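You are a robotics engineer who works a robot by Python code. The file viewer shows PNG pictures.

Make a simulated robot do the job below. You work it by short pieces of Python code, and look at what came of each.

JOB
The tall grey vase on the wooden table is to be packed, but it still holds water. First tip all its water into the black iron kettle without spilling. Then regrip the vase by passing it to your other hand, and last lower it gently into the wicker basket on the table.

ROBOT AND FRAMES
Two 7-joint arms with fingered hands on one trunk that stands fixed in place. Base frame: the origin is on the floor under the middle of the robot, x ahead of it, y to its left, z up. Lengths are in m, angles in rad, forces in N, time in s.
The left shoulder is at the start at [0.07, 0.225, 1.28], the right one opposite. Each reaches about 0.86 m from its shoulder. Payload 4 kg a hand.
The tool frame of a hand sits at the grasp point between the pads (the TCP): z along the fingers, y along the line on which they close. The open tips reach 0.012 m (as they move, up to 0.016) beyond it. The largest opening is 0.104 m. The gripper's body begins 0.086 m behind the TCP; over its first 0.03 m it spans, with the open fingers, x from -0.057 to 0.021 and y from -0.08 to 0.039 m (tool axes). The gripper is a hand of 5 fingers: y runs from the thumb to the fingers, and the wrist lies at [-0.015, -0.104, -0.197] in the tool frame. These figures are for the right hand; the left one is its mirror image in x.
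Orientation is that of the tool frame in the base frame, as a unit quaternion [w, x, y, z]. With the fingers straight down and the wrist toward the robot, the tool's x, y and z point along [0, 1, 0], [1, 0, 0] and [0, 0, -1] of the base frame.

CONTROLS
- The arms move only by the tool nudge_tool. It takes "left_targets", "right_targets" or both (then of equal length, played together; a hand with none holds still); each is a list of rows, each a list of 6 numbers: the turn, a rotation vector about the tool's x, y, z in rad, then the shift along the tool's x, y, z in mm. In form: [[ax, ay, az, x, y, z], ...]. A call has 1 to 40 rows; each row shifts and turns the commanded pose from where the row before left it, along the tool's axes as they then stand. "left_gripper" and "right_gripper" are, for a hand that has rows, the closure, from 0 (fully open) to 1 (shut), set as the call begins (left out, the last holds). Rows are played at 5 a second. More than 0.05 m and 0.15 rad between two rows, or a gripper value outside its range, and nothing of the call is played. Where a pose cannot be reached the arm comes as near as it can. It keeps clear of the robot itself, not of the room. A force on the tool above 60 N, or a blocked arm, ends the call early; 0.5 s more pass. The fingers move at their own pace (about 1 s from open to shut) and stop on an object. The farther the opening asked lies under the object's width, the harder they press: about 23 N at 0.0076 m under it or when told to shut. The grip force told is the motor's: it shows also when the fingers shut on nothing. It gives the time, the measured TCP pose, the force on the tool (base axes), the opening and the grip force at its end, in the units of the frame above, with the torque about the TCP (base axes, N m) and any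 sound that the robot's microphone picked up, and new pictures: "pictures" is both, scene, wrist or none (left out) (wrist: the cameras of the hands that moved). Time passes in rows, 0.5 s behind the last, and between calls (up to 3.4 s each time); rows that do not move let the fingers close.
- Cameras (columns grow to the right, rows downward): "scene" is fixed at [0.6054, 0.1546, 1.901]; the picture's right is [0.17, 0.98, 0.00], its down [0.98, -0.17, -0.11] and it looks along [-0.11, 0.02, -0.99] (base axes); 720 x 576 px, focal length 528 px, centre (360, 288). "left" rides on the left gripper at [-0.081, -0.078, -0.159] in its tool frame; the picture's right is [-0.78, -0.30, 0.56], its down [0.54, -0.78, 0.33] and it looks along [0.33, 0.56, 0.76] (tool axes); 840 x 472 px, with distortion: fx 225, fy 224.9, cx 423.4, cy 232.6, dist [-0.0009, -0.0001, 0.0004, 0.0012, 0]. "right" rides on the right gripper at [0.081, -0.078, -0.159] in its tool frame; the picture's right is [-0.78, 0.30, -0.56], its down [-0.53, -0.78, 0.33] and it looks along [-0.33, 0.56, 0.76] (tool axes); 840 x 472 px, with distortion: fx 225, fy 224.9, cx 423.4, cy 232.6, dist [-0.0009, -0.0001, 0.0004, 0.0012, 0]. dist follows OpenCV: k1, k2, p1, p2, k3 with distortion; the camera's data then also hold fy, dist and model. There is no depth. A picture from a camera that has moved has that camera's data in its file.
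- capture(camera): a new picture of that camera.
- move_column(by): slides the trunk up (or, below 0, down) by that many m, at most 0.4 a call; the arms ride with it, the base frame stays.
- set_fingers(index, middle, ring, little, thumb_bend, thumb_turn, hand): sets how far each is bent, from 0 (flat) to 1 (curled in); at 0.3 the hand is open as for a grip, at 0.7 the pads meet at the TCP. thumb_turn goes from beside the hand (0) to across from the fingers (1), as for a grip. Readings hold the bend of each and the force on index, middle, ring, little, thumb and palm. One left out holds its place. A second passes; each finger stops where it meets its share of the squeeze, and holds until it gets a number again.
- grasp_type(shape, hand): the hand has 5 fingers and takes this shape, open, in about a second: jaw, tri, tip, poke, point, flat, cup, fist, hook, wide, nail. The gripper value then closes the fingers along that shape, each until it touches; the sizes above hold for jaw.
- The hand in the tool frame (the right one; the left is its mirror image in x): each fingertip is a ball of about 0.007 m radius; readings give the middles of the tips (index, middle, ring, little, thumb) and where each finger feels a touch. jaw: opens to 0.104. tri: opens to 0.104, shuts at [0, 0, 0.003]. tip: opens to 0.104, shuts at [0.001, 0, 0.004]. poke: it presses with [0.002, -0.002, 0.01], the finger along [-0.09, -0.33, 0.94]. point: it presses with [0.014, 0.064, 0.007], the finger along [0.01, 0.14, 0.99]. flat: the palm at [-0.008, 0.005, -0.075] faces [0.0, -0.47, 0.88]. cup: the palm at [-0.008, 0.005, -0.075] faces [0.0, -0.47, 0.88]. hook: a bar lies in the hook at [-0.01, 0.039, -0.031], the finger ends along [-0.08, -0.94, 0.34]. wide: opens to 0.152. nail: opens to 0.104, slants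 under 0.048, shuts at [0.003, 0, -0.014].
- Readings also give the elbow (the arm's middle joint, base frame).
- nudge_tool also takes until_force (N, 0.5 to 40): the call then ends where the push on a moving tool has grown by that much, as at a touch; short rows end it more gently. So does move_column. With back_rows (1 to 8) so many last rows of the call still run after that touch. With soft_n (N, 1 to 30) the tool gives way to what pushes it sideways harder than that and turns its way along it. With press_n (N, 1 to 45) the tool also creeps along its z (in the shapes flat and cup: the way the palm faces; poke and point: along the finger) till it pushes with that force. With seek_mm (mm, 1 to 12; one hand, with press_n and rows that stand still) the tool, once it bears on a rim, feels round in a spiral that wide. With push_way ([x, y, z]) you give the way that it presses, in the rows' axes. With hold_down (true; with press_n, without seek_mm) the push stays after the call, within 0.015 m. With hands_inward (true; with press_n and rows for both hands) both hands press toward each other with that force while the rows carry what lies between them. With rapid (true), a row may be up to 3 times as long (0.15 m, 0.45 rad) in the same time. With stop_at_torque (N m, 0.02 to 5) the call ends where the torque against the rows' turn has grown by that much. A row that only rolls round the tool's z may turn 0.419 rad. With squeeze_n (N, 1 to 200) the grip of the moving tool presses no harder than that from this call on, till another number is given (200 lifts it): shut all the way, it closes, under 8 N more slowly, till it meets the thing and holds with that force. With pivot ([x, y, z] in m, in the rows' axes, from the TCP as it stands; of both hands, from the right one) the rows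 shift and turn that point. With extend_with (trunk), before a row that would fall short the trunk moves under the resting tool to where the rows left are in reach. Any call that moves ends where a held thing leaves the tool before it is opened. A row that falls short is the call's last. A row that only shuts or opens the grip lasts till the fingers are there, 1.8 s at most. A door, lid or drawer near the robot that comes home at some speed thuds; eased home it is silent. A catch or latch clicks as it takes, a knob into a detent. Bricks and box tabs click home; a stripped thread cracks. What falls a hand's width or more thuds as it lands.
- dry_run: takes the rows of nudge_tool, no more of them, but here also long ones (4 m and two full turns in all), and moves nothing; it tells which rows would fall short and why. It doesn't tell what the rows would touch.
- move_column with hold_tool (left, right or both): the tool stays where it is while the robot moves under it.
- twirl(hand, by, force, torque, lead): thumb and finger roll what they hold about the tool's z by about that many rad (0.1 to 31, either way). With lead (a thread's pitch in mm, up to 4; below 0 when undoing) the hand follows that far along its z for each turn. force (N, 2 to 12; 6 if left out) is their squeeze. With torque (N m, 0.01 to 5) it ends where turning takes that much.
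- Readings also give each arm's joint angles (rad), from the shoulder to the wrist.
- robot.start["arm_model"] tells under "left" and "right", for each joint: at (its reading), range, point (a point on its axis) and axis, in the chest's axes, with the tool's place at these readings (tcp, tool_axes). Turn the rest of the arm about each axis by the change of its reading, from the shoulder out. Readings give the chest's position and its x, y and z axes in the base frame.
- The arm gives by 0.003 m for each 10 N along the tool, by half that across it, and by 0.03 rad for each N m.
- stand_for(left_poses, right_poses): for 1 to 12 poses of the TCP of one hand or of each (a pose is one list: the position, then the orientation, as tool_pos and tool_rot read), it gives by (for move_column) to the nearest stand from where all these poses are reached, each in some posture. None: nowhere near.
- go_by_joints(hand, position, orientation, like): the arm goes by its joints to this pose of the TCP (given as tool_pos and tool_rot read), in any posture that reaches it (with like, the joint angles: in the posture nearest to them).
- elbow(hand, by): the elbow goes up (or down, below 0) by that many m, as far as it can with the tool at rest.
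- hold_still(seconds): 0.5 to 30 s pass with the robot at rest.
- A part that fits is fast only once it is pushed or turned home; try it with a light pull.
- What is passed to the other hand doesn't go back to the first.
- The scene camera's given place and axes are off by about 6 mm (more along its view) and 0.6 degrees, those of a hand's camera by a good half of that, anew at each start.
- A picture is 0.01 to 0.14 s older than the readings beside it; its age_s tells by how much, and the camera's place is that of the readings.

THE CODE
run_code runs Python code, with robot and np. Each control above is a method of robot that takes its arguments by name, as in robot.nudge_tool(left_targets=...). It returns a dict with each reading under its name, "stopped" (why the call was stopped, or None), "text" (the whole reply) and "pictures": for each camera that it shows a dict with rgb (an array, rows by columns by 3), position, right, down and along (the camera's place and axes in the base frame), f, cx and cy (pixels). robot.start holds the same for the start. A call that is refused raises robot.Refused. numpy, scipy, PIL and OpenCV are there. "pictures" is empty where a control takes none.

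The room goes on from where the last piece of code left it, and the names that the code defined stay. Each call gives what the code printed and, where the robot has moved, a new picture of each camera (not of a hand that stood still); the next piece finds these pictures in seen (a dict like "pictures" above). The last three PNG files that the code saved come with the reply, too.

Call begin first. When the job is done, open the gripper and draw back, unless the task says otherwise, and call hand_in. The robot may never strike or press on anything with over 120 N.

Request:
begin()

```text
The code runs in /workdir/runs/start0.
t: 0.0
left_tool_pos: [0.3649, 0.4067, 1.1393]
left_tool_rot: [0.0, 0.707, 0.707, 0.0]
left_contact_force: [-0.4, -0.3, -0.4]
left_wrist_torque: [-0.01, 0.02, -0.02]
left_opening: 0.1035
left_grip_force: 0.1
left_shape: jaw
left_bend: [0.3, 0.3, 0.3, 0.3, 0.3, 0.97]
left_finger forces: [0.0, 0.0, 0.0, 0.0, 0.0, 0.0]
left_fingertips: [[-0.0047, 0.058, 0.0025], [0.0108, 0.0593, 0.0036], [0.0282, 0.0597, -0.0001], [0.0432, 0.057, -0.0188], [0.0002, -0.0591, 0.0021]]
left_joint angles: [-0.14, 1.0, 0.771, 2.37, 1.225, -1.782, 0.356]
left_elbow: [0.0613, 0.51, 1.1131]
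right_tool_pos: [0.4376, 0.0489, 1.1536]
right_tool_rot: [0.0, 0.707, 0.707, -0.001]
right_contact_force: [-0.2, -0.7, -0.1]
right_wrist_torque: [0.01, 0.0, -0.01]
right_opening: 0.1034
right_grip_force: 0.0
right_shape: jaw
right_bend: [0.3, 0.3, 0.3, 0.3, 0.3, 0.97]
right_finger forces: [0.0, 0.0, 0.0, 0.0, 0.1, 0.1]
right_fingertips: [[0.0056, 0.0579, 0.0029], [-0.0108, 0.0587, 0.0038], [-0.0279, 0.0591, -0.0001], [-0.0429, 0.0573, -0.0191], [-0.0005, -0.059, 0.0016]]
right_joint angles: [1.901, 0.199, -1.628, 2.012, -1.902, 1.595, -1.325]
right_elbow: [0.3796, -0.2711, 1.3814]
trunk travel left (down, up): [-0.775, 0.165]
chest position: [0.0, 0.0006, 1.2814]
chest axes: [[1.0, 0.0, -0.0002], [0.0, 1.0, -0.0002], [0.0002, 0.0002, 1.0]]
at 0 s; pictures: scene, right, left
```

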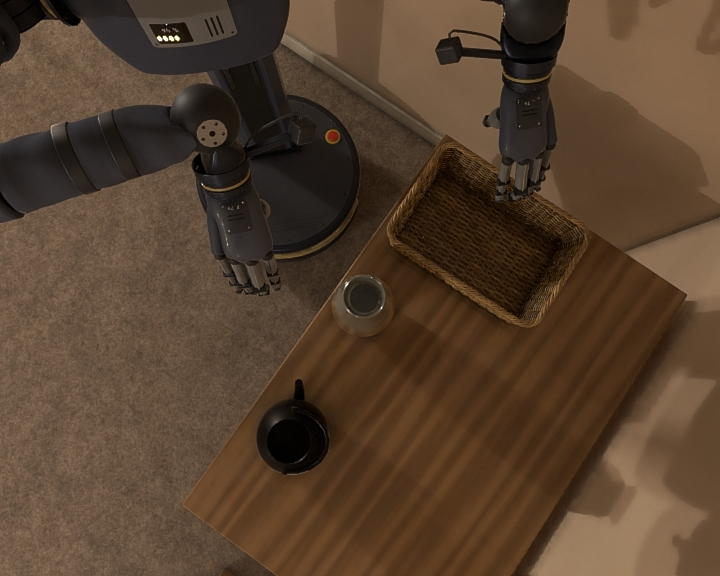

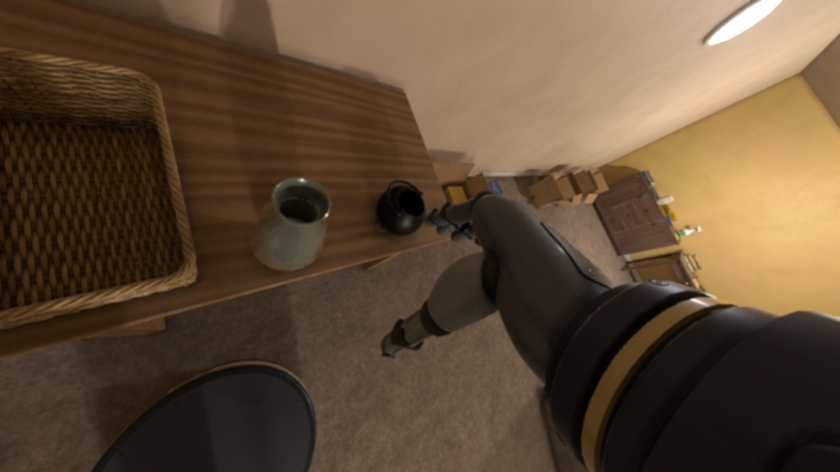

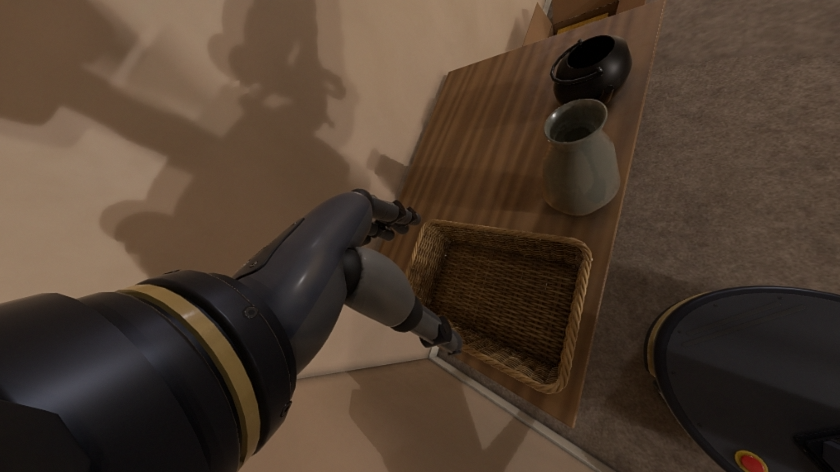

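```python
import numpy as np, json
from PIL import Image
S=robot.start
print(S.keys())
for k,v in S['pictures'].items():
    print(k,{a:(b if a!='rgb' else b.shape) for a,b in v.items()})
print(json.dumps(S['arm_model'],default=lambda o:o.tolist()))
def crop(p,box,s,name):
    im=Image.fromarray(np.asarray(p['rgb']).astype('uint8')).crop(box)
    im=im.resize((int(im.width*s),int(im.height*s)),Image.BICUBIC)
    a=np.asarray(im)/255.
    im=Image.fromarray((a**0.6*255).astype('uint8'))
    im.save(name)
P0=S['pictures']
crop(P0['scene'],(230,250,430,500),4,'a.png')
crop(P0['right'],(230,150,450,290),5,'b.png')
crop(P0['left'],(500,20,680,230),5,'c.png')
```

```text
dict_keys(['stopped', 'text', 't', 'left_tool_pos', 'left_tool_rot', 'left_contact_force', 'left_wrist_torque', 'left_opening', 'left_grip_force', 'left_shape', 'left_bend', 'left_finger forces', 'left_fingertips', 'left_joint angles', 'left_elbow', 'right_tool_pos', 'right_tool_rot', 'right_contact_force', 'right_wrist_torque', 'right_opening', 'right_grip_force', 'right_shape', 'right_bend', 'right_finger forces', 'right_fingertips', 'right_joint angles', 'right_elbow', 'trunk travel left (down, up)', 'chest position', 'chest axes', 'pictures', 'arm_model'])
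scene {'position': array([0.6054, 0.1546, 1.901 ]), 'right': array([0.1724, 0.985 , 0.    ]), 'down': array([ 0.9786, -0.1713, -0.1139]), 'along': array([-0.1122,  0.0196, -0.9935]), 'f': 527.5, 'cx': 360.0, 'cy': 288.0, 'age_s': 0.023, 'rgb': (576, 720, 3)}
right {'position': array([0.359 , 0.1303, 1.3143]), 'right': array([ 0.2972, -0.7759,  0.5564]), 'down': array([-0.7767, -0.5354, -0.3317]), 'along': array([ 0.5553, -0.3336, -0.7618]), 'f': 225.0, 'cx': 423.4, 'cy': 232.6, 'fy': 224.9, 'dist': array([-0.0009, -0.0001,  0.0004,  0.0012,  0.    ]), 'model': 'radial', 'age_s': 0.038, 'rgb': (472, 840, 3)}
left {'position': array([0.2862, 0.3261, 1.2965]), 'right': array([-0.2972, -0.7758, -0.5566]), 'down': array([-0.7764,  0.5357, -0.332 ]), 'along': array([ 0.5557,  0.3335, -0.7615]), 'f': 225.0, 'cx': 423.4, 'cy': 232.6, 'fy': 224.9, 'dist': array([-0.0009, -0.0001,  0.0004,  0.0012,  0.    ]), 'model': 'radial', 'age_s': 0.031, 'rgb': (472, 840, 3)}
{"left": {"at": [-0.13893, 1.00007, 0.77196, 2.36998, 1.22487, -1.7825, 0.35535], "range": [[-1.15192, 2.96706], [-0.40143, 2.56563], [-2.56563, 2.56563], [0.03491, 2.51327], [-2.86234, 2.86234], [-2.00713, 2.00713], [-3.00197, 3.00197]], "point": [[0.0698, 0.1548, 0.0001], [0.0698, 0.2248, 0.0001], [0.0624, 0.3081, -0.0528], [0.061, 0.51, -0.1667], [0.1313, 0.4934, -0.0959], [0.2588, 0.4216, 0.0558], [0.2919, 0.4216, 0.0119]], "axis": [[0.0, -1.0, -0.0002], [0.9904, 0.0, -0.1384], [0.0747, -0.8416, 0.5349], [0.6075, -0.3869, -0.6937], [-0.605, 0.3406, -0.7197], [-0.2783, -0.9373, -0.2097], [-0.6023, 0.0003, 0.7983]], "slides": [false, false, false, false, false, false, false], "tcp": [0.3634, 0.4065, -0.1414], "tool_axes": [[0.0006, 1.0, 0.0001], [1.0, -0.0006, 0.0006], [0.0006, 0.0001, -1.0]]}, "right": {"at": [1.90119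, 0.19984, -1.62926, 2.01184, -1.90171, 1.59488, -1.32436], "range": [[-1.15192, 2.96706], [-0.40143, 2.56563], [-2.56563, 2.56563], [0.03491, 2.51327], [-2.86234, 2.86234], [-2.00713, 2.00713], [-3.00197, 3.00197]], "point": [[0.0698, -0.1552, 0.0], [0.0698, -0.2252, 0.0], [0.1616, -0.2449, 0.0315], [0.3799, -0.2712, 0.1052], [0.3776, -0.1703, 0.0984], [0.3335, 0.0341, 0.0715], [0.3666, 0.0341, 0.0276]], "axis": [[0.0, -1.0, -0.0002], [0.3245, 0.0002, -0.9459], [0.9271, -0.1985, 0.318], [-0.313, 0.057, 0.948], [-0.2092, 0.9695, -0.1274], [-0.7745, -0.2438, -0.5837], [0.6019, 0.0001, -0.7986]], "slides": [false, false, false, false, false, false, false], "tcp": [0.438, 0.0492, -0.1257], "tool_axes": [[0.0, 1.0, 0.0002], [1.0, 0.0, 0.0], [0.0, 0.0002, -1.0]]}}
at 0 s; pictures: a.png, b.png, c.png
```

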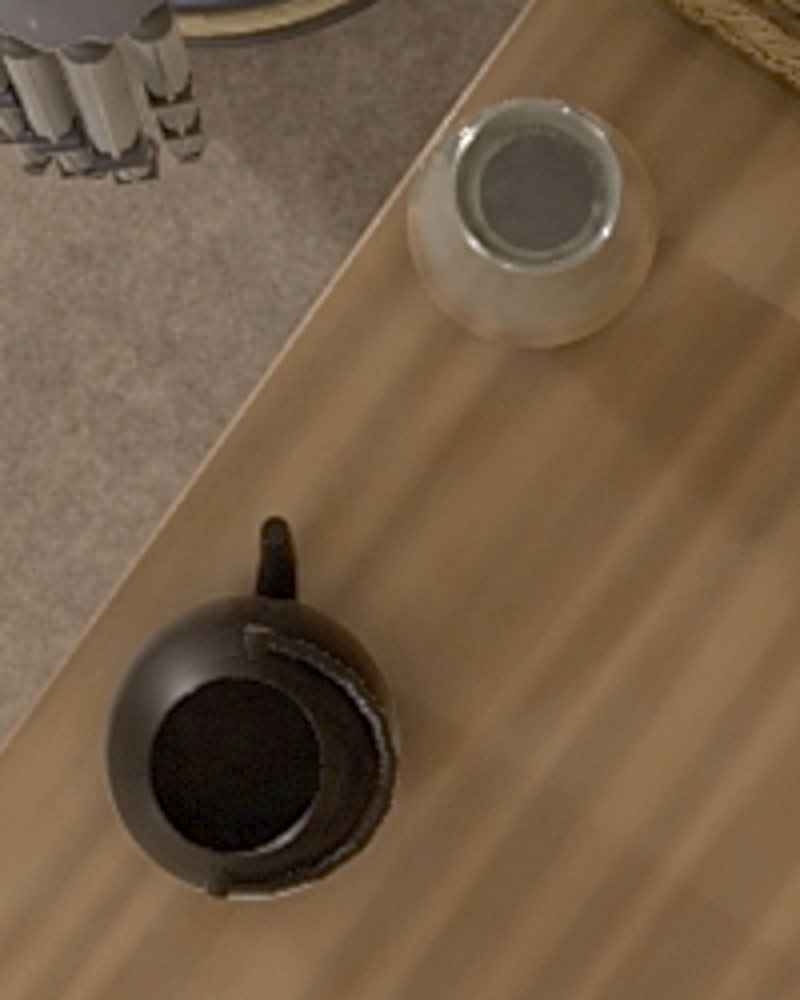

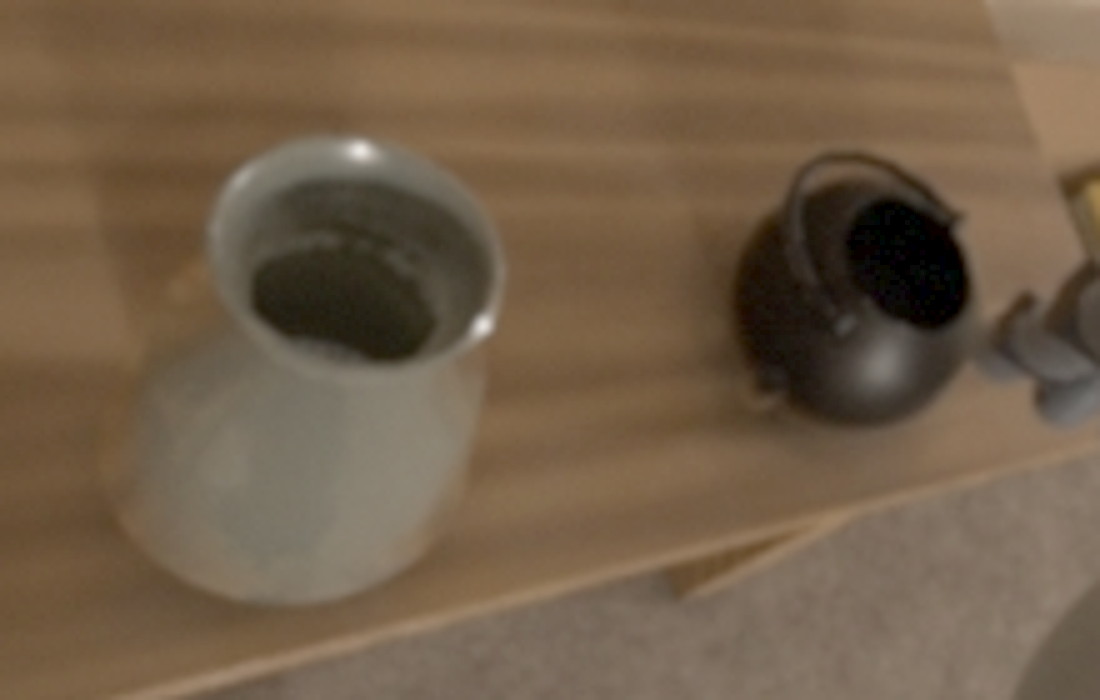

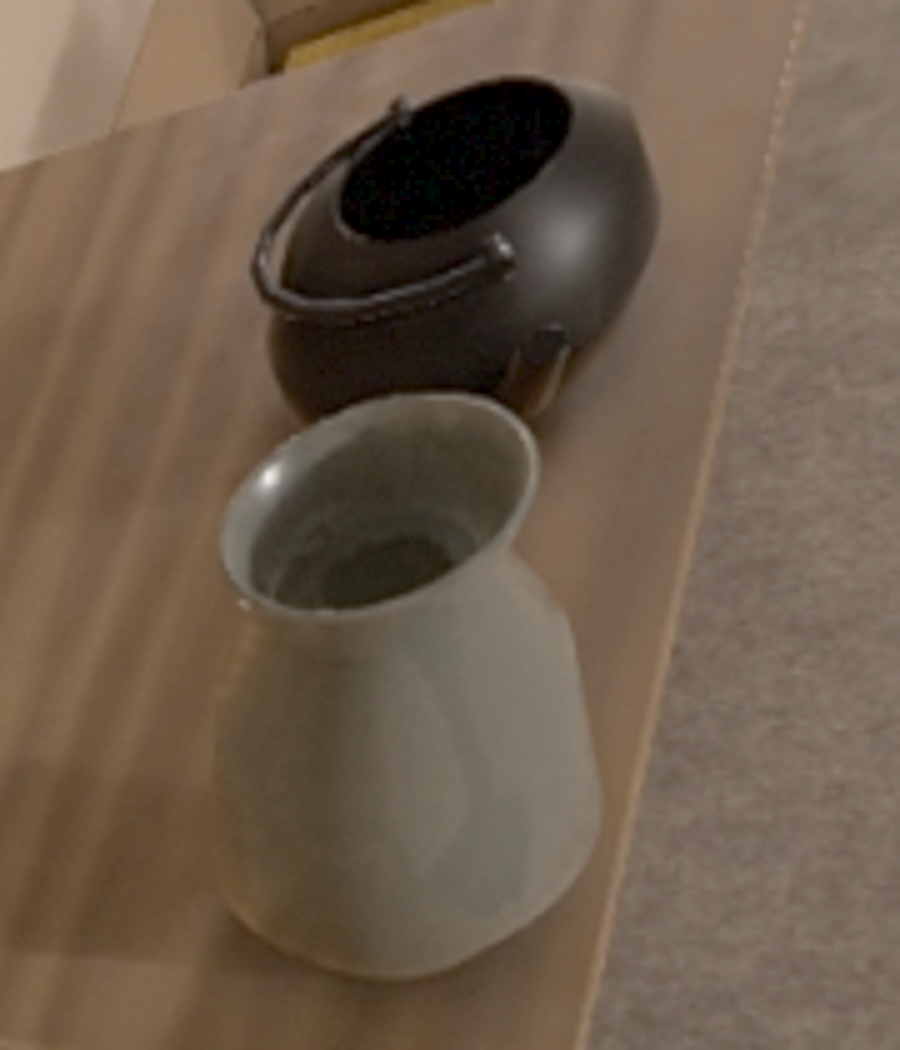

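```python
from scipy.spatial.transform import Rotation as Rot
from scipy.optimize import least_squares
import cv2
np.set_printoptions(precision=4,suppress=True,linewidth=160)
def ray(p,u,v):
    d=np.array(p['along'])+np.array(p['right'])*(u-p['cx'])/p['f']+np.array(p['down'])*(v-p['cy'])/p.get('fy',p['f'])
    return np.array(p['position']),d/np.linalg.norm(d)
def proj(p,X):
    X=np.atleast_2d(X)-np.array(p['position'])
    z=X@p['along']
    return np.stack([p['cx']+p['f']*(X@p['right'])/z,p['cy']+p.get('fy',p['f'])*(X@p['down'])/z],-1)
def tri(obs):
    A=np.zeros((3,3));b=np.zeros(3)
    for p,u,v in obs:
        o,d=ray(p,u,v);M=np.eye(3)-np.outer(d,d);A+=M;b+=M@o
    X=np.linalg.solve(A,b)
    return X,[ (proj(p,X)[0]-[u,v]).round(1).tolist() for p,u,v in obs]
def onz(p,u,v,z):
    o,d=ray(p,u,v);return o+d*(z-o[2])/d[2]
s,r,l=P0['scene'],P0['right'],P0['left']
print('vase rim',tri([(s,364.5,296),(r,301.4,201.6),(l,576,121)]))
print('kettle rim',tri([(s,230+236/4,250+765/4),(r,230+910/5,150+263/5),(l,500+455/5,20+160/5)]))
print('table corner near right',tri([(s,183,505),(r,449,239)]))
print('table corner near left',tri([(s,446,135),(l,576,427)]))
print('table far left',tri([(s,686,294),(l,400,195)]))
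print('table far right',tri([(r,404,90),(l,448,72)]))
print('basket near right',tri([(s,390,236),(r,193,277),(l,588,246)]))
print('basket far right',tri([(s,530,325),(r,150,78),(l,428,223)]))
print('basket near left',tri([(s,450,143),(l,560,390)]))
crop(s,(360,110,620,350),4,'a.png')
crop(r,(0,20,260,360),3,'b.png')
crop(l,(380,190,640,450),4,'c.png')
```

```text
vase rim (array([0.5183, 0.1804, 0.9902]), [[1.5, 0.1], [0.7, 0.6], [1.3, -0.7]])
kettle rim (array([ 0.7598, -0.0097,  0.8476]), [[1.5, 0.6], [-0.1, 0.6], [1.1, -1.2]])
table corner near right (array([ 0.8891, -0.2925,  0.6496]), [[5.3, 0.9], [2.1, 2.0]])
table corner near left (array([0.1652, 0.4295, 0.7519]), [[-0.1, 0.0], [-0.1, 0.0]])
table far left (array([0.5994, 0.5509, 1.0776]), [[-77.5, 6.8], [-55.4, 10.5]])
table far right (array([1.3287, 0.1983, 0.7379]), [[-0.7, 1.7], [-1.2, -1.3]])
basket near right (array([0.3932, 0.2507, 0.852 ]), [[-1.3, 0.3], [-1.0, -2.1], [0.8, 1.1]])
basket far right (array([0.62  , 0.4905, 0.8685]), [[0.6, 1.1], [-4.4, 1.7], [-0.1, -1.9]])
basket near left (array([0.2351, 0.4001, 0.889 ]), [[-0.7, -0.0], [-1.1, 0.0]])
at 0 s; pictures: a.png, b.png, c.png
```

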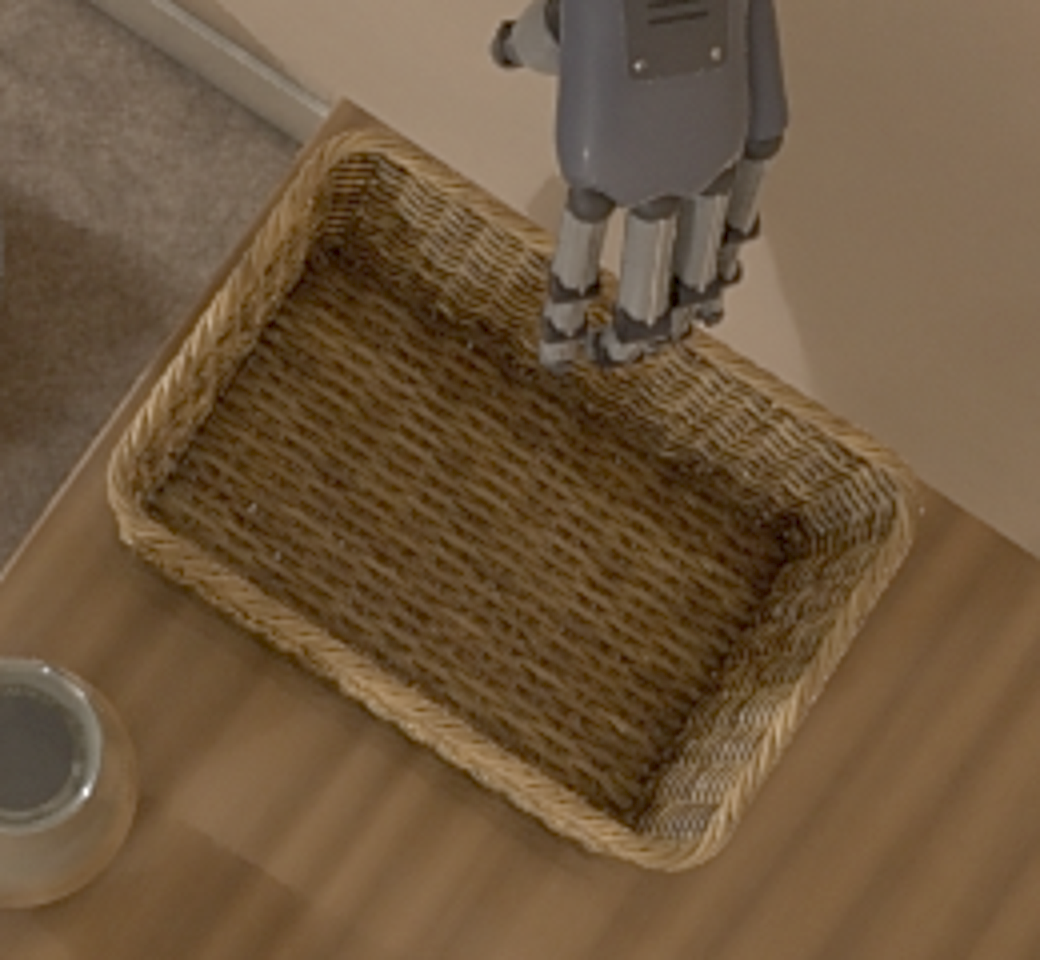

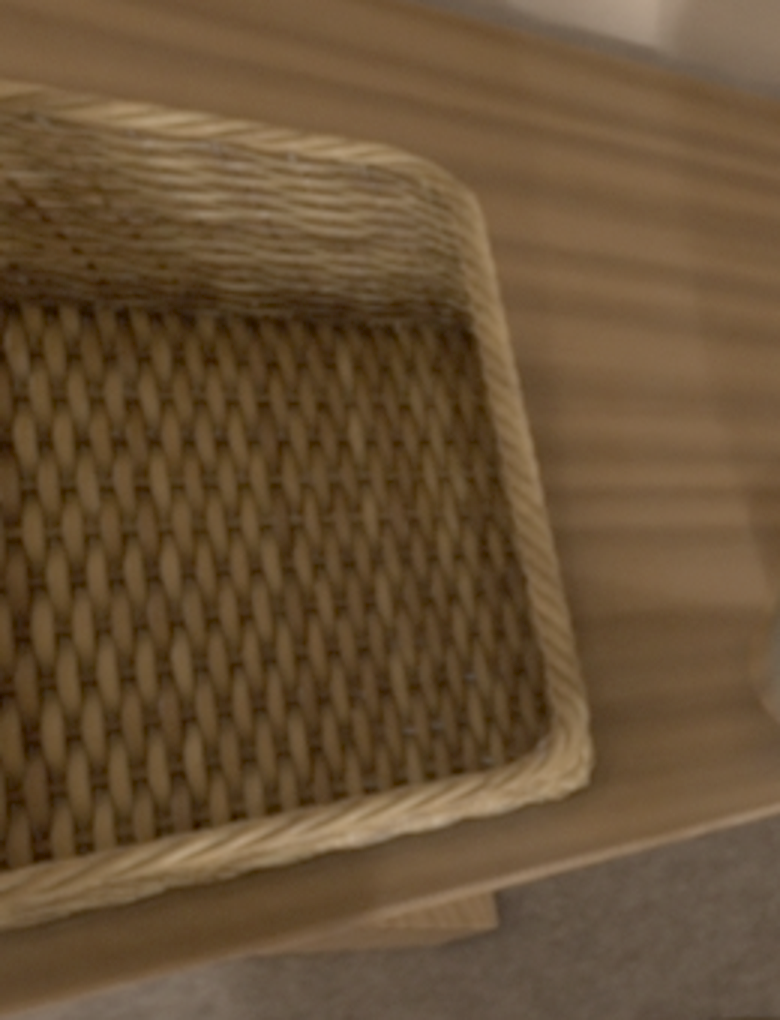

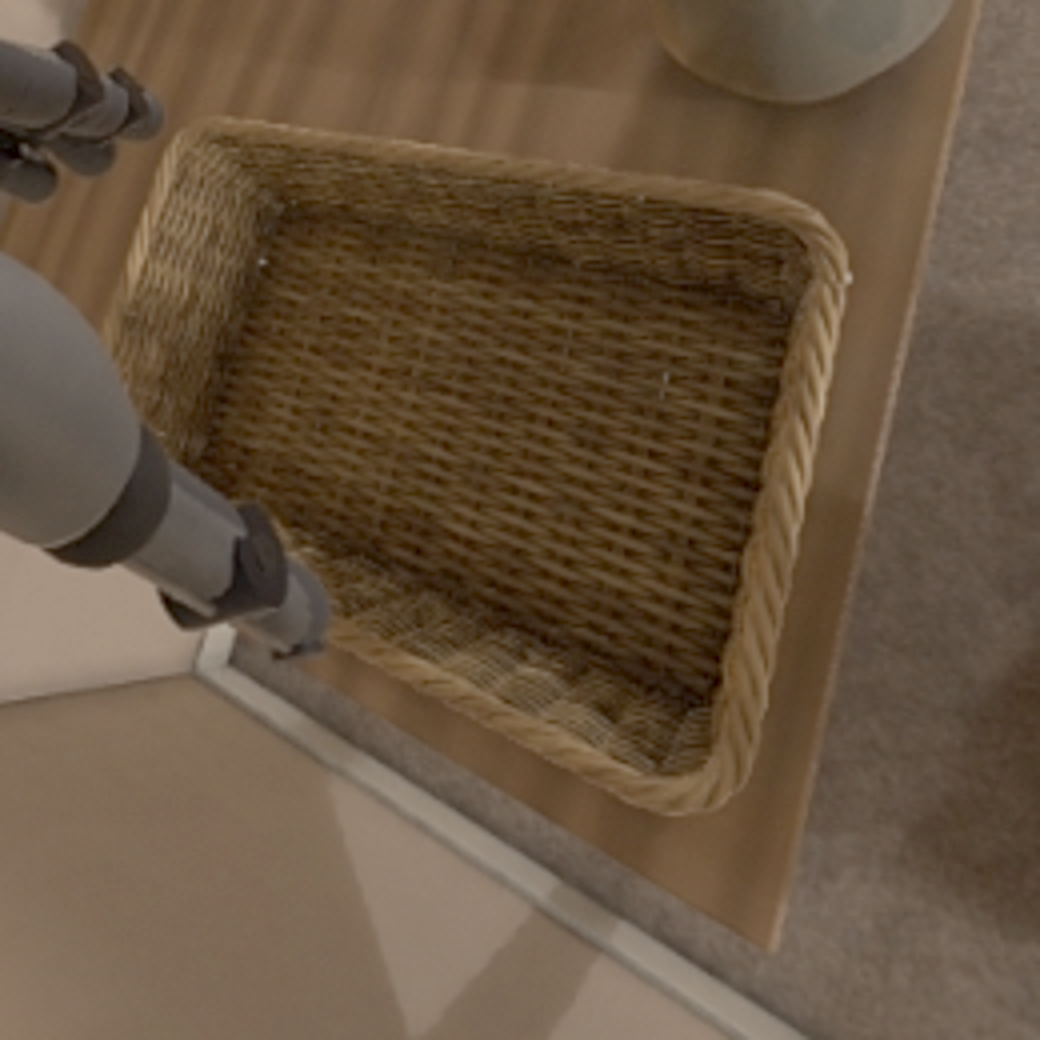

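```python
from PIL import ImageDraw
print('wall left base',onz(s,285,50,0),onz(s,430,140,0), onz(l,430,360,0), onz(l,590,462,0))
print('table',[onz(s,u,v,0.75) for u,v in [(183,505),(446,135),(686,294),(518,575)]])
print('basket rim',[onz(s,u,v,0.865) for u,v in [(385,238),(447,138),(593,232),(531,331)]])
def circ(c,rad,n=72):
    t=np.linspace(0,2*np.pi,n+1);return np.array(c)+rad*np.stack([np.cos(t),np.sin(t),0*t],-1)
def overlay(p,box,sc,name,curves,g=0.6):
    im=Image.fromarray(np.asarray(p['rgb']).astype('uint8')).crop(box)
    im=im.resize((int(im.width*sc),int(im.height*sc)),Image.BICUBIC)
    im=Image.fromarray(((np.asarray(im)/255.)**g*255).astype('uint8'))
    d=ImageDraw.Draw(im)
    for i,C in enumerate(curves):
        uv=(proj(p,C)-np.array(box[:2]))*sc
        d.line([tuple(x) for x in uv],fill=['red','cyan','yellow','lime','magenta'][i%5],width=1)
    im.save(name)
vx,vy=0.518,0.179
prof=[(0.99,0.036),(0.955,0.028),(0.90,0.045),(0.85,0.058),(0.80,0.063),(0.75,0.045)]
cs=[circ([vx,vy,z],rr) for z,rr in prof]+[circ([0.76,-0.01,0.848],0.042)]
overlay(s,(230,250,430,500),4,'a.png',cs)
overlay(r,(230,150,450,290),5,'b.png',cs)
overlay(l,(500,20,680,230),5,'c.png',cs)
```

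```text
wall left base [-0.5614  0.0675  0.    ] [-0.114   0.5468  0.    ] [0.4301 1.1505 0.    ] [-0.105  0.588  0.   ]
table [array([ 0.8627, -0.2673,  0.75  ]), array([0.1645, 0.4301, 0.75  ]), array([0.6117, 0.8793, 0.75  ]), array([1.12  , 0.3961, 0.75  ])]
basket rim [array([0.3979, 0.2416, 0.865 ]), array([0.2151, 0.4033, 0.865 ]), array([0.4577, 0.6538, 0.865 ]), array([0.6296, 0.4903, 0.865 ])]
at 0 s; pictures: a.png, b.png, c.png
```

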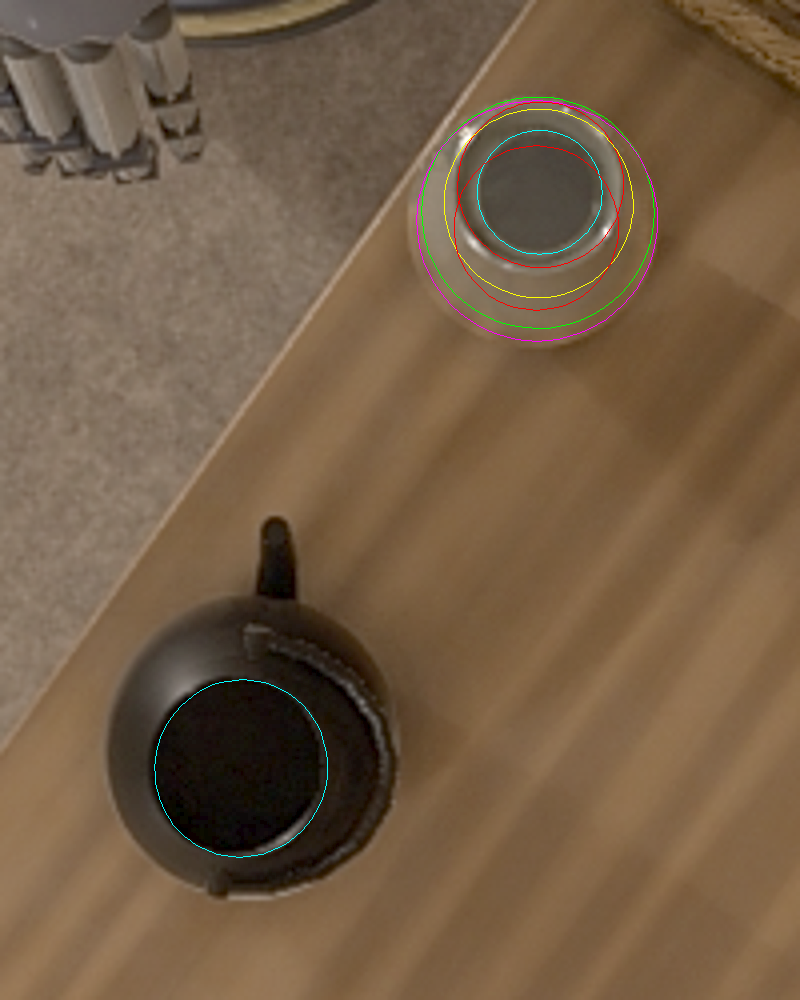

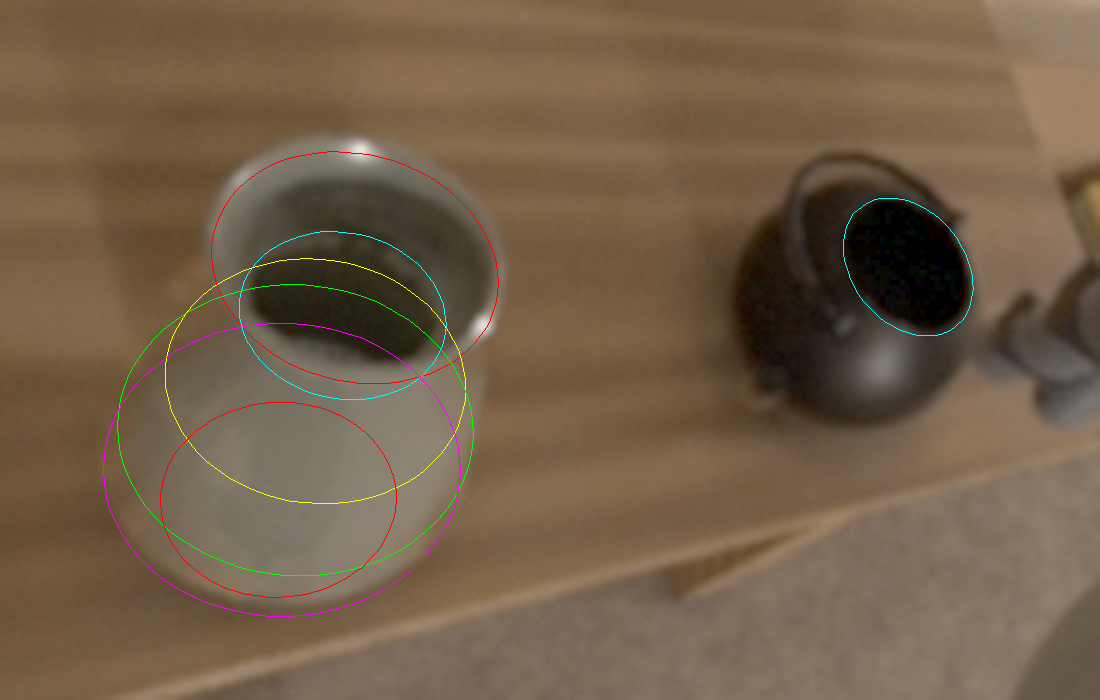

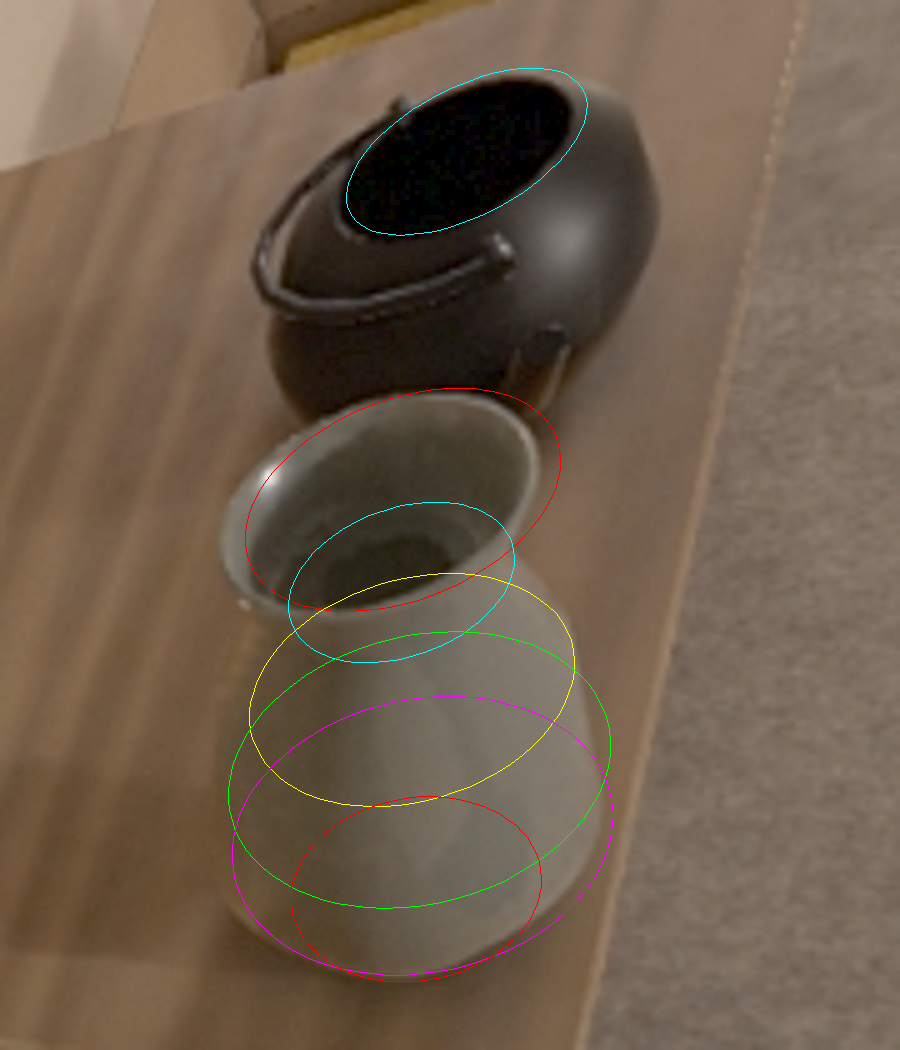

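```python
AM=S['arm_model']
def q2R(q): return Rot.from_quat([q[1],q[2],q[3],q[0]]).as_matrix()
def R2q(R):
    q=Rot.from_matrix(R).as_quat();return [float(q[3]),float(q[0]),float(q[1]),float(q[2])]
def rv(v): return Rot.from_rotvec(v).as_matrix()
def fk(h,q,cz=1.2814):
    m=AM[h];R=np.eye(3);t=np.zeros(3);pts=[]
    for i in range(7):
        p=np.array(m['point'][i]);a=np.array(m['axis'][i]);a=a/np.linalg.norm(a)
        pts.append(R@p+t)
        Ri=rv(a*(q[i]-m['at'][i]))
        t=R@(p-Ri@p)+t;R=R@Ri
    off=np.array([0,0,cz])
    return R@np.array(m['tcp'])+t+off,R@np.array(m['tool_axes']).T,np.array(pts)+off
def ik(h,p,R,q0,cz=1.2814,w=0.01):
    rg=np.array(AM[h]['range']);q0=np.clip(q0,rg[:,0]+1e-3,rg[:,1]-1e-3)
    def f(q):
        a,b,_=fk(h,q,cz)
        return np.r_[(a-p)*3,Rot.from_matrix(b@R.T).as_rotvec(),w*(q-q0)]
    o=least_squares(f,q0,bounds=(rg[:,0],rg[:,1]),max_nfev=60)
    return o.x,np.linalg.norm(o.fun[:6])
def side(psi,pitch=0,hand='right'):
    psi=np.radians(psi);pitch=np.radians(pitch)
    z=np.array([np.cos(psi)*np.cos(pitch),np.sin(psi)*np.cos(pitch),-np.sin(pitch)])
    up=np.array([np.cos(psi)*np.sin(pitch),np.sin(psi)*np.sin(pitch),np.cos(pitch)])
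    x=up if hand=='right' else -up
    return np.stack([x,np.cross(z,x),z],1)
for h in ['left','right']:
    print(fk(h,np.array(S[h+'_joint angles']))[:2])
V=np.array([0.519,0.181,0.85])
rng=np.random.default_rng(0)
rg=np.array(AM['right']['range'])
for cz in [1.28,1.18]:
  for psi in [65]:
    for k in range(8):
        q,e=ik('right',V,side(psi),rng.uniform(rg[:,0],rg[:,1])*0.7,cz,w=0.002)
        if e<0.01: print(cz,psi,q.round(2),fk('right',q,cz)[2][3])
```

```text
(array([0.3633, 0.4062, 1.1395]), array([[ 0.0008,  1.    , -0.0008],
       [ 1.    , -0.0008, -0.0006],
       [-0.0006, -0.0008, -1.    ]]))
(array([0.4377, 0.0497, 1.156 ]), array([[-0.0018,  1.    ,  0.0004],
       [ 1.    ,  0.0018,  0.0006],
       [ 0.0006,  0.0004, -1.    ]]))
1.28 65 [ 0.55 -0.02 -1.58  0.95  1.73  0.87  0.69] [ 0.2421 -0.1981  0.999 ]
1.28 65 [ 0.12 -0.24 -0.61  0.95 -2.77 -0.42 -2.04] [ 0.1257 -0.1346  0.9669]
1.28 65 [ 0.05 -0.4  -0.28  0.95 -0.39  0.43  1.56] [ 0.1029 -0.0912  0.9795]
1.28 65 [ 0.11 -0.26 -0.57  0.95 -2.86 -0.42 -1.99] [ 0.1221 -0.1294  0.9678]
1.28 65 [ 0.18 -0.18 -0.78  0.95 -2.43 -0.47 -2.22] [ 0.1423 -0.1536  0.9654]
1.28 65 [ 0.32 -0.07 -1.11  0.95 -1.91 -0.62 -2.42] [ 0.1821 -0.1827  0.9719]
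1.28 65 [ 0.43 -0.04 -1.33  0.95 -1.65 -0.74 -2.46] [ 0.2112 -0.1941  0.9827]
1.18 65 [ 0.7   0.12 -1.62  1.4  -1.03 -0.95 -2.83] [ 0.2825 -0.2443  0.9275]
1.18 65 [-0.07 -0.39 -0.41  1.4   2.25 -0.09 -1.07] [ 0.0667 -0.0933  0.8768]
1.18 65 [-0.08 -0.4  -0.39  1.4  -1.01  0.1   2.18] [ 0.0649 -0.0891  0.8786]
1.18 65 [-0.03 -0.31 -0.51  1.4   0.57  0.07  0.72] [ 0.0786 -0.1166  0.8678]
1.18 65 [ 0.03 -0.22 -0.62  1.4  -1.87 -0.15 -3.  ] [ 0.0948 -0.1413  0.8611]
at 0 s; pictures: none, as the robot has not moved
```

```python
K=np.array([0.76,-0.01,0.848])
def pourpose(psi,th,sg,lipz=0.89):
    R=side(psi)@rv([0,0,sg*np.radians(th)])
    lip=np.array([0.14,sg*0.036,-0.012])
    return np.array([K[0],K[1],lipz])-R@lip,R
for cz in [1.28,1.18]:
  for sg in [1,-1]:
    for psi in [15,35,55]:
        q=np.array([0.55,0.1,-1.3,1.2,1.6,0.8,0.7])
        print('cz',cz,'sg',sg,'psi',psi)
        for th in range(0,141,10):
            p,R=pourpose(psi,th,sg,0.89+max(0,(70-th)/70*0.14))
            q,e=ik('right',p,R,q,cz)
            if th in (0,70,100,140):
                pts=fk('right',q,cz)[2]
                print('  ',th,q.round(2),round(e,3),'el',pts[3].round(2),'wr',pts[5].round(2))
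```

```text
cz 1.28 sg 1 psi 15
   0 [ 0.84 -0.39 -1.01  0.13  1.87  1.02  0.63] 0.138 el [ 0.3  -0.08  1.09] wr [0.51 0.05 0.91]
   70 [ 0.91 -0.4  -1.22  0.34  2.86  0.69  1.02] 0.063 el [ 0.31 -0.08  1.1 ] wr [0.52 0.11 0.98]
   100 [ 0.7  -0.4  -0.38  0.81  2.86  0.67  0.5 ] 0.03 el [ 0.28 -0.09  1.06] wr [0.54 0.07 1.05]
   140 [ 0.66 -0.4  -0.32  0.93  2.86  0.47  1.03] 0.396 el [ 0.27 -0.09  1.05] wr [0.54 0.06 1.07]
cz 1.28 sg 1 psi 35
   0 [ 0.82 -0.29 -1.2   0.14  1.68  0.8   0.93] 0.027 el [ 0.3  -0.11  1.07] wr [ 0.52 -0.    0.88]
   70 [ 0.55 -0.22 -0.65  0.91  2.86  0.58  0.13] 0.001 el [ 0.25 -0.14  1.02] wr [0.5  0.04 0.97]
   100 [ 0.46 -0.4  -0.39  1.12  2.86  0.73  0.18] 0.285 el [ 0.22 -0.09  1.02] wr [0.49 0.06 1.04]
   140 [ 1.34  0.3  -1.76  1.    2.86 -0.38  2.63] 0.001 el [ 0.38 -0.3   1.2 ] wr [ 0.61 -0.12  1.1 ]
cz 1.28 sg 1 psi 55
   0 [ 0.83 -0.04 -1.44  0.39  1.47  0.64  1.27] 0.001 el [ 0.31 -0.19  1.06] wr [ 0.54 -0.08  0.88]
   70 [ 1.31  0.11 -2.27  1.17  2.86  0.38  1.73] 0.0 el [ 0.39 -0.25  1.18] wr [ 0.5  -0.05  0.97]
   100 [ 1.45  0.25 -2.14  1.23  2.86 -0.09  2.1 ] 0.0 el [ 0.39 -0.29  1.23] wr [ 0.55 -0.09  1.06]
   140 [ 1.31  0.21 -1.7   0.64  2.86 -0.97  2.43] 0.0 el [ 0.39 -0.28  1.19] wr [ 0.66 -0.17  1.1 ]
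cz 1.28 sg -1 psi 15
   0 [ 0.86 -0.29 -1.03  0.13  1.86  0.96  0.7 ] 0.102 el [ 0.31 -0.11  1.08] wr [ 0.54 -0.01  0.9 ]
   70 [ 0.82 -0.01 -1.3   0.12  1.34  1.19  0.28] 0.265 el [ 0.31 -0.2   1.06] wr [ 0.54 -0.18  0.85]
   100 [ 0.91  0.04 -1.42  0.12  1.12  1.22  0.02] 0.154 el [ 0.33 -0.22  1.08] wr [ 0.58 -0.21  0.89]
   140 [ 1.05 -0.01 -1.63  0.03  0.87  1.16 -0.3 ] 0.015 el [ 0.36 -0.2   1.12] wr [ 0.63 -0.21  0.96]
cz 1.28 sg -1 psi 35
   0 [ 0.87 -0.19 -1.23  0.13  1.66  0.71  1.03] 0.061 el [ 0.32 -0.14  1.08] wr [ 0.55 -0.07  0.89]
   70 [ 0.89  0.04 -1.43  0.12  1.17  1.1   0.59] 0.387 el [ 0.33 -0.22  1.07] wr [ 0.57 -0.21  0.88]
   100 [ 0.98  0.08 -1.51  0.12  0.94  1.21  0.33] 0.316 el [ 0.35 -0.23  1.1 ] wr [ 0.6  -0.24  0.93]
   140 [ 1.11  0.07 -1.65  0.12  0.65  1.28 -0.05] 0.151 el [ 0.37 -0.23  1.13] wr [ 0.64 -0.23  0.99]
cz 1.28 sg -1 psi 55
   0 [ 0.92 -0.09 -1.55  0.13  1.34  0.59  1.6 ] 0.087 el [ 0.33 -0.17  1.08] wr [ 0.58 -0.12  0.9 ]
   70 [ 0.95  0.05 -1.6   0.12  1.07  1.08  0.87] 0.534 el [ 0.34 -0.22  1.09] wr [ 0.59 -0.22  0.91]
   100 [ 1.04  0.09 -1.64  0.12  0.86  1.26  0.58] 0.495 el [ 0.35 -0.23  1.11] wr [ 0.62 -0.24  0.96]
   140 [ 1.16  0.08 -1.72  0.12  0.55  1.44  0.13] 0.336 el [ 0.37 -0.23  1.15] wr [ 0.66 -0.24  1.02]
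cz 1.18 sg 1 psi 15
   0 [ 0.92 -0.39 -0.94  0.26  1.93  1.08  0.44] 0.002 el [ 0.31 -0.08  1.01] wr [0.54 0.08 0.88]
   70 [ 0.93 -0.35 -0.98  0.66  2.86  0.94  0.74] 0.0 el [ 0.32 -0.1   1.01] wr [0.53 0.13 0.97]
   100 [ 0.72 -0.4  -0.44  1.07  2.86  0.94  0.5 ] 0.088 el [ 0.28 -0.09  0.97] wr [0.53 0.08 1.04]
   140 [ 0.67 -0.4  -0.38  1.21  2.86  0.75  1.04] 0.431 el [ 0.27 -0.09  0.96] wr [0.53 0.06 1.06]
cz 1.18 sg 1 psi 35
   0 [ 0.75 -0.02 -1.04  0.9   2.03  0.82  0.25] 0.0 el [ 0.3  -0.2   0.95] wr [ 0.53 -0.    0.87]
   70 [ 0.46 -0.4  -0.33  1.23  2.86  0.83 -0.32] 0.001 el [ 0.22 -0.09  0.92] wr [0.5  0.04 0.97]
   100 [ 0.48 -0.4  -0.45  1.38  2.86  1.01  0.19] 0.32 el [ 0.22 -0.09  0.92] wr [0.47 0.06 1.03]
   140 [ 0.55 -0.4  -0.47  1.35  2.86  0.79  0.92] 0.726 el [ 0.24 -0.09  0.93] wr [0.48 0.07 1.05]
cz 1.18 sg 1 psi 55
   0 [ 0.81  0.21 -1.19  1.02  1.96  0.5   0.51] 0.0 el [ 0.31 -0.28  0.96] wr [ 0.54 -0.08  0.87]
   70 [ 1.71  0.02 -2.57  1.44  2.86  0.44  2.15] 0.017 el [ 0.4  -0.22  1.21] wr [ 0.5  -0.05  0.97]
   100 [ 1.74  0.27 -2.25  1.41  2.86 -0.09  2.32] 0.0 el [ 0.39 -0.3   1.22] wr [ 0.55 -0.09  1.06]
   140 [ 1.5   0.31 -1.74  0.86  2.86 -0.92  2.62] 0.0 el [ 0.39 -0.31  1.16] wr [ 0.66 -0.17  1.1 ]
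cz 1.18 sg -1 psi 15
   0 [ 0.84 -0.17 -0.91  0.57  1.97  1.03  0.31] 0.0 el [ 0.32 -0.15  0.97] wr [0.56 0.01 0.87]
   70 [ 0.92 -0.01 -1.39  0.12  1.43  1.18  0.28] 0.101 el [ 0.34 -0.2   0.98] wr [ 0.58 -0.18  0.8 ]
   100 [ 1.03  0.05 -1.56  0.12  1.25  1.2   0.06] 0.01 el [ 0.35 -0.22  1.01] wr [ 0.62 -0.22  0.85]
   140 [ 1.19 -0.01 -1.81  0.03  0.99  1.13 -0.18] 0.13 el [ 0.37 -0.2   1.05] wr [ 0.66 -0.21  0.94]
cz 1.18 sg -1 psi 35
   0 [ 0.83  0.05 -1.03  0.77  2.    0.7   0.38] 0.0 el [ 0.32 -0.22  0.96] wr [ 0.57 -0.06  0.87]
   70 [ 0.99  0.04 -1.55  0.12  1.28  1.08  0.63] 0.235 el [ 0.35 -0.22  1.  ] wr [ 0.61 -0.21  0.83]
   100 [ 1.1   0.09 -1.65  0.12  1.08  1.2   0.4 ] 0.187 el [ 0.36 -0.23  1.03] wr [ 0.64 -0.24  0.89]
   140 [ 1.26  0.08 -1.85  0.12  0.83  1.27  0.06] 0.053 el [ 0.38 -0.23  1.07] wr [ 0.68 -0.24  0.97]
cz 1.18 sg -1 psi 55
   0 [ 0.96  0.14 -1.29  0.66  1.6   0.42  1.05] 0.0 el [ 0.34 -0.25  0.99] wr [ 0.6  -0.12  0.88]
   70 [ 1.05  0.05 -1.63  0.12  1.08  1.07  0.94] 0.395 el [ 0.36 -0.22  1.02] wr [ 0.63 -0.22  0.86]
   100 [ 1.15  0.09 -1.68  0.12  0.9   1.25  0.66] 0.378 el [ 0.37 -0.23  1.04] wr [ 0.65 -0.24  0.92]
   140 [ 1.29  0.09 -1.76  0.12  0.6   1.44  0.25] 0.249 el [ 0.39 -0.23  1.08] wr [ 0.68 -0.24  0.99]
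at 0 s; pictures: none, as the robot has not moved
```

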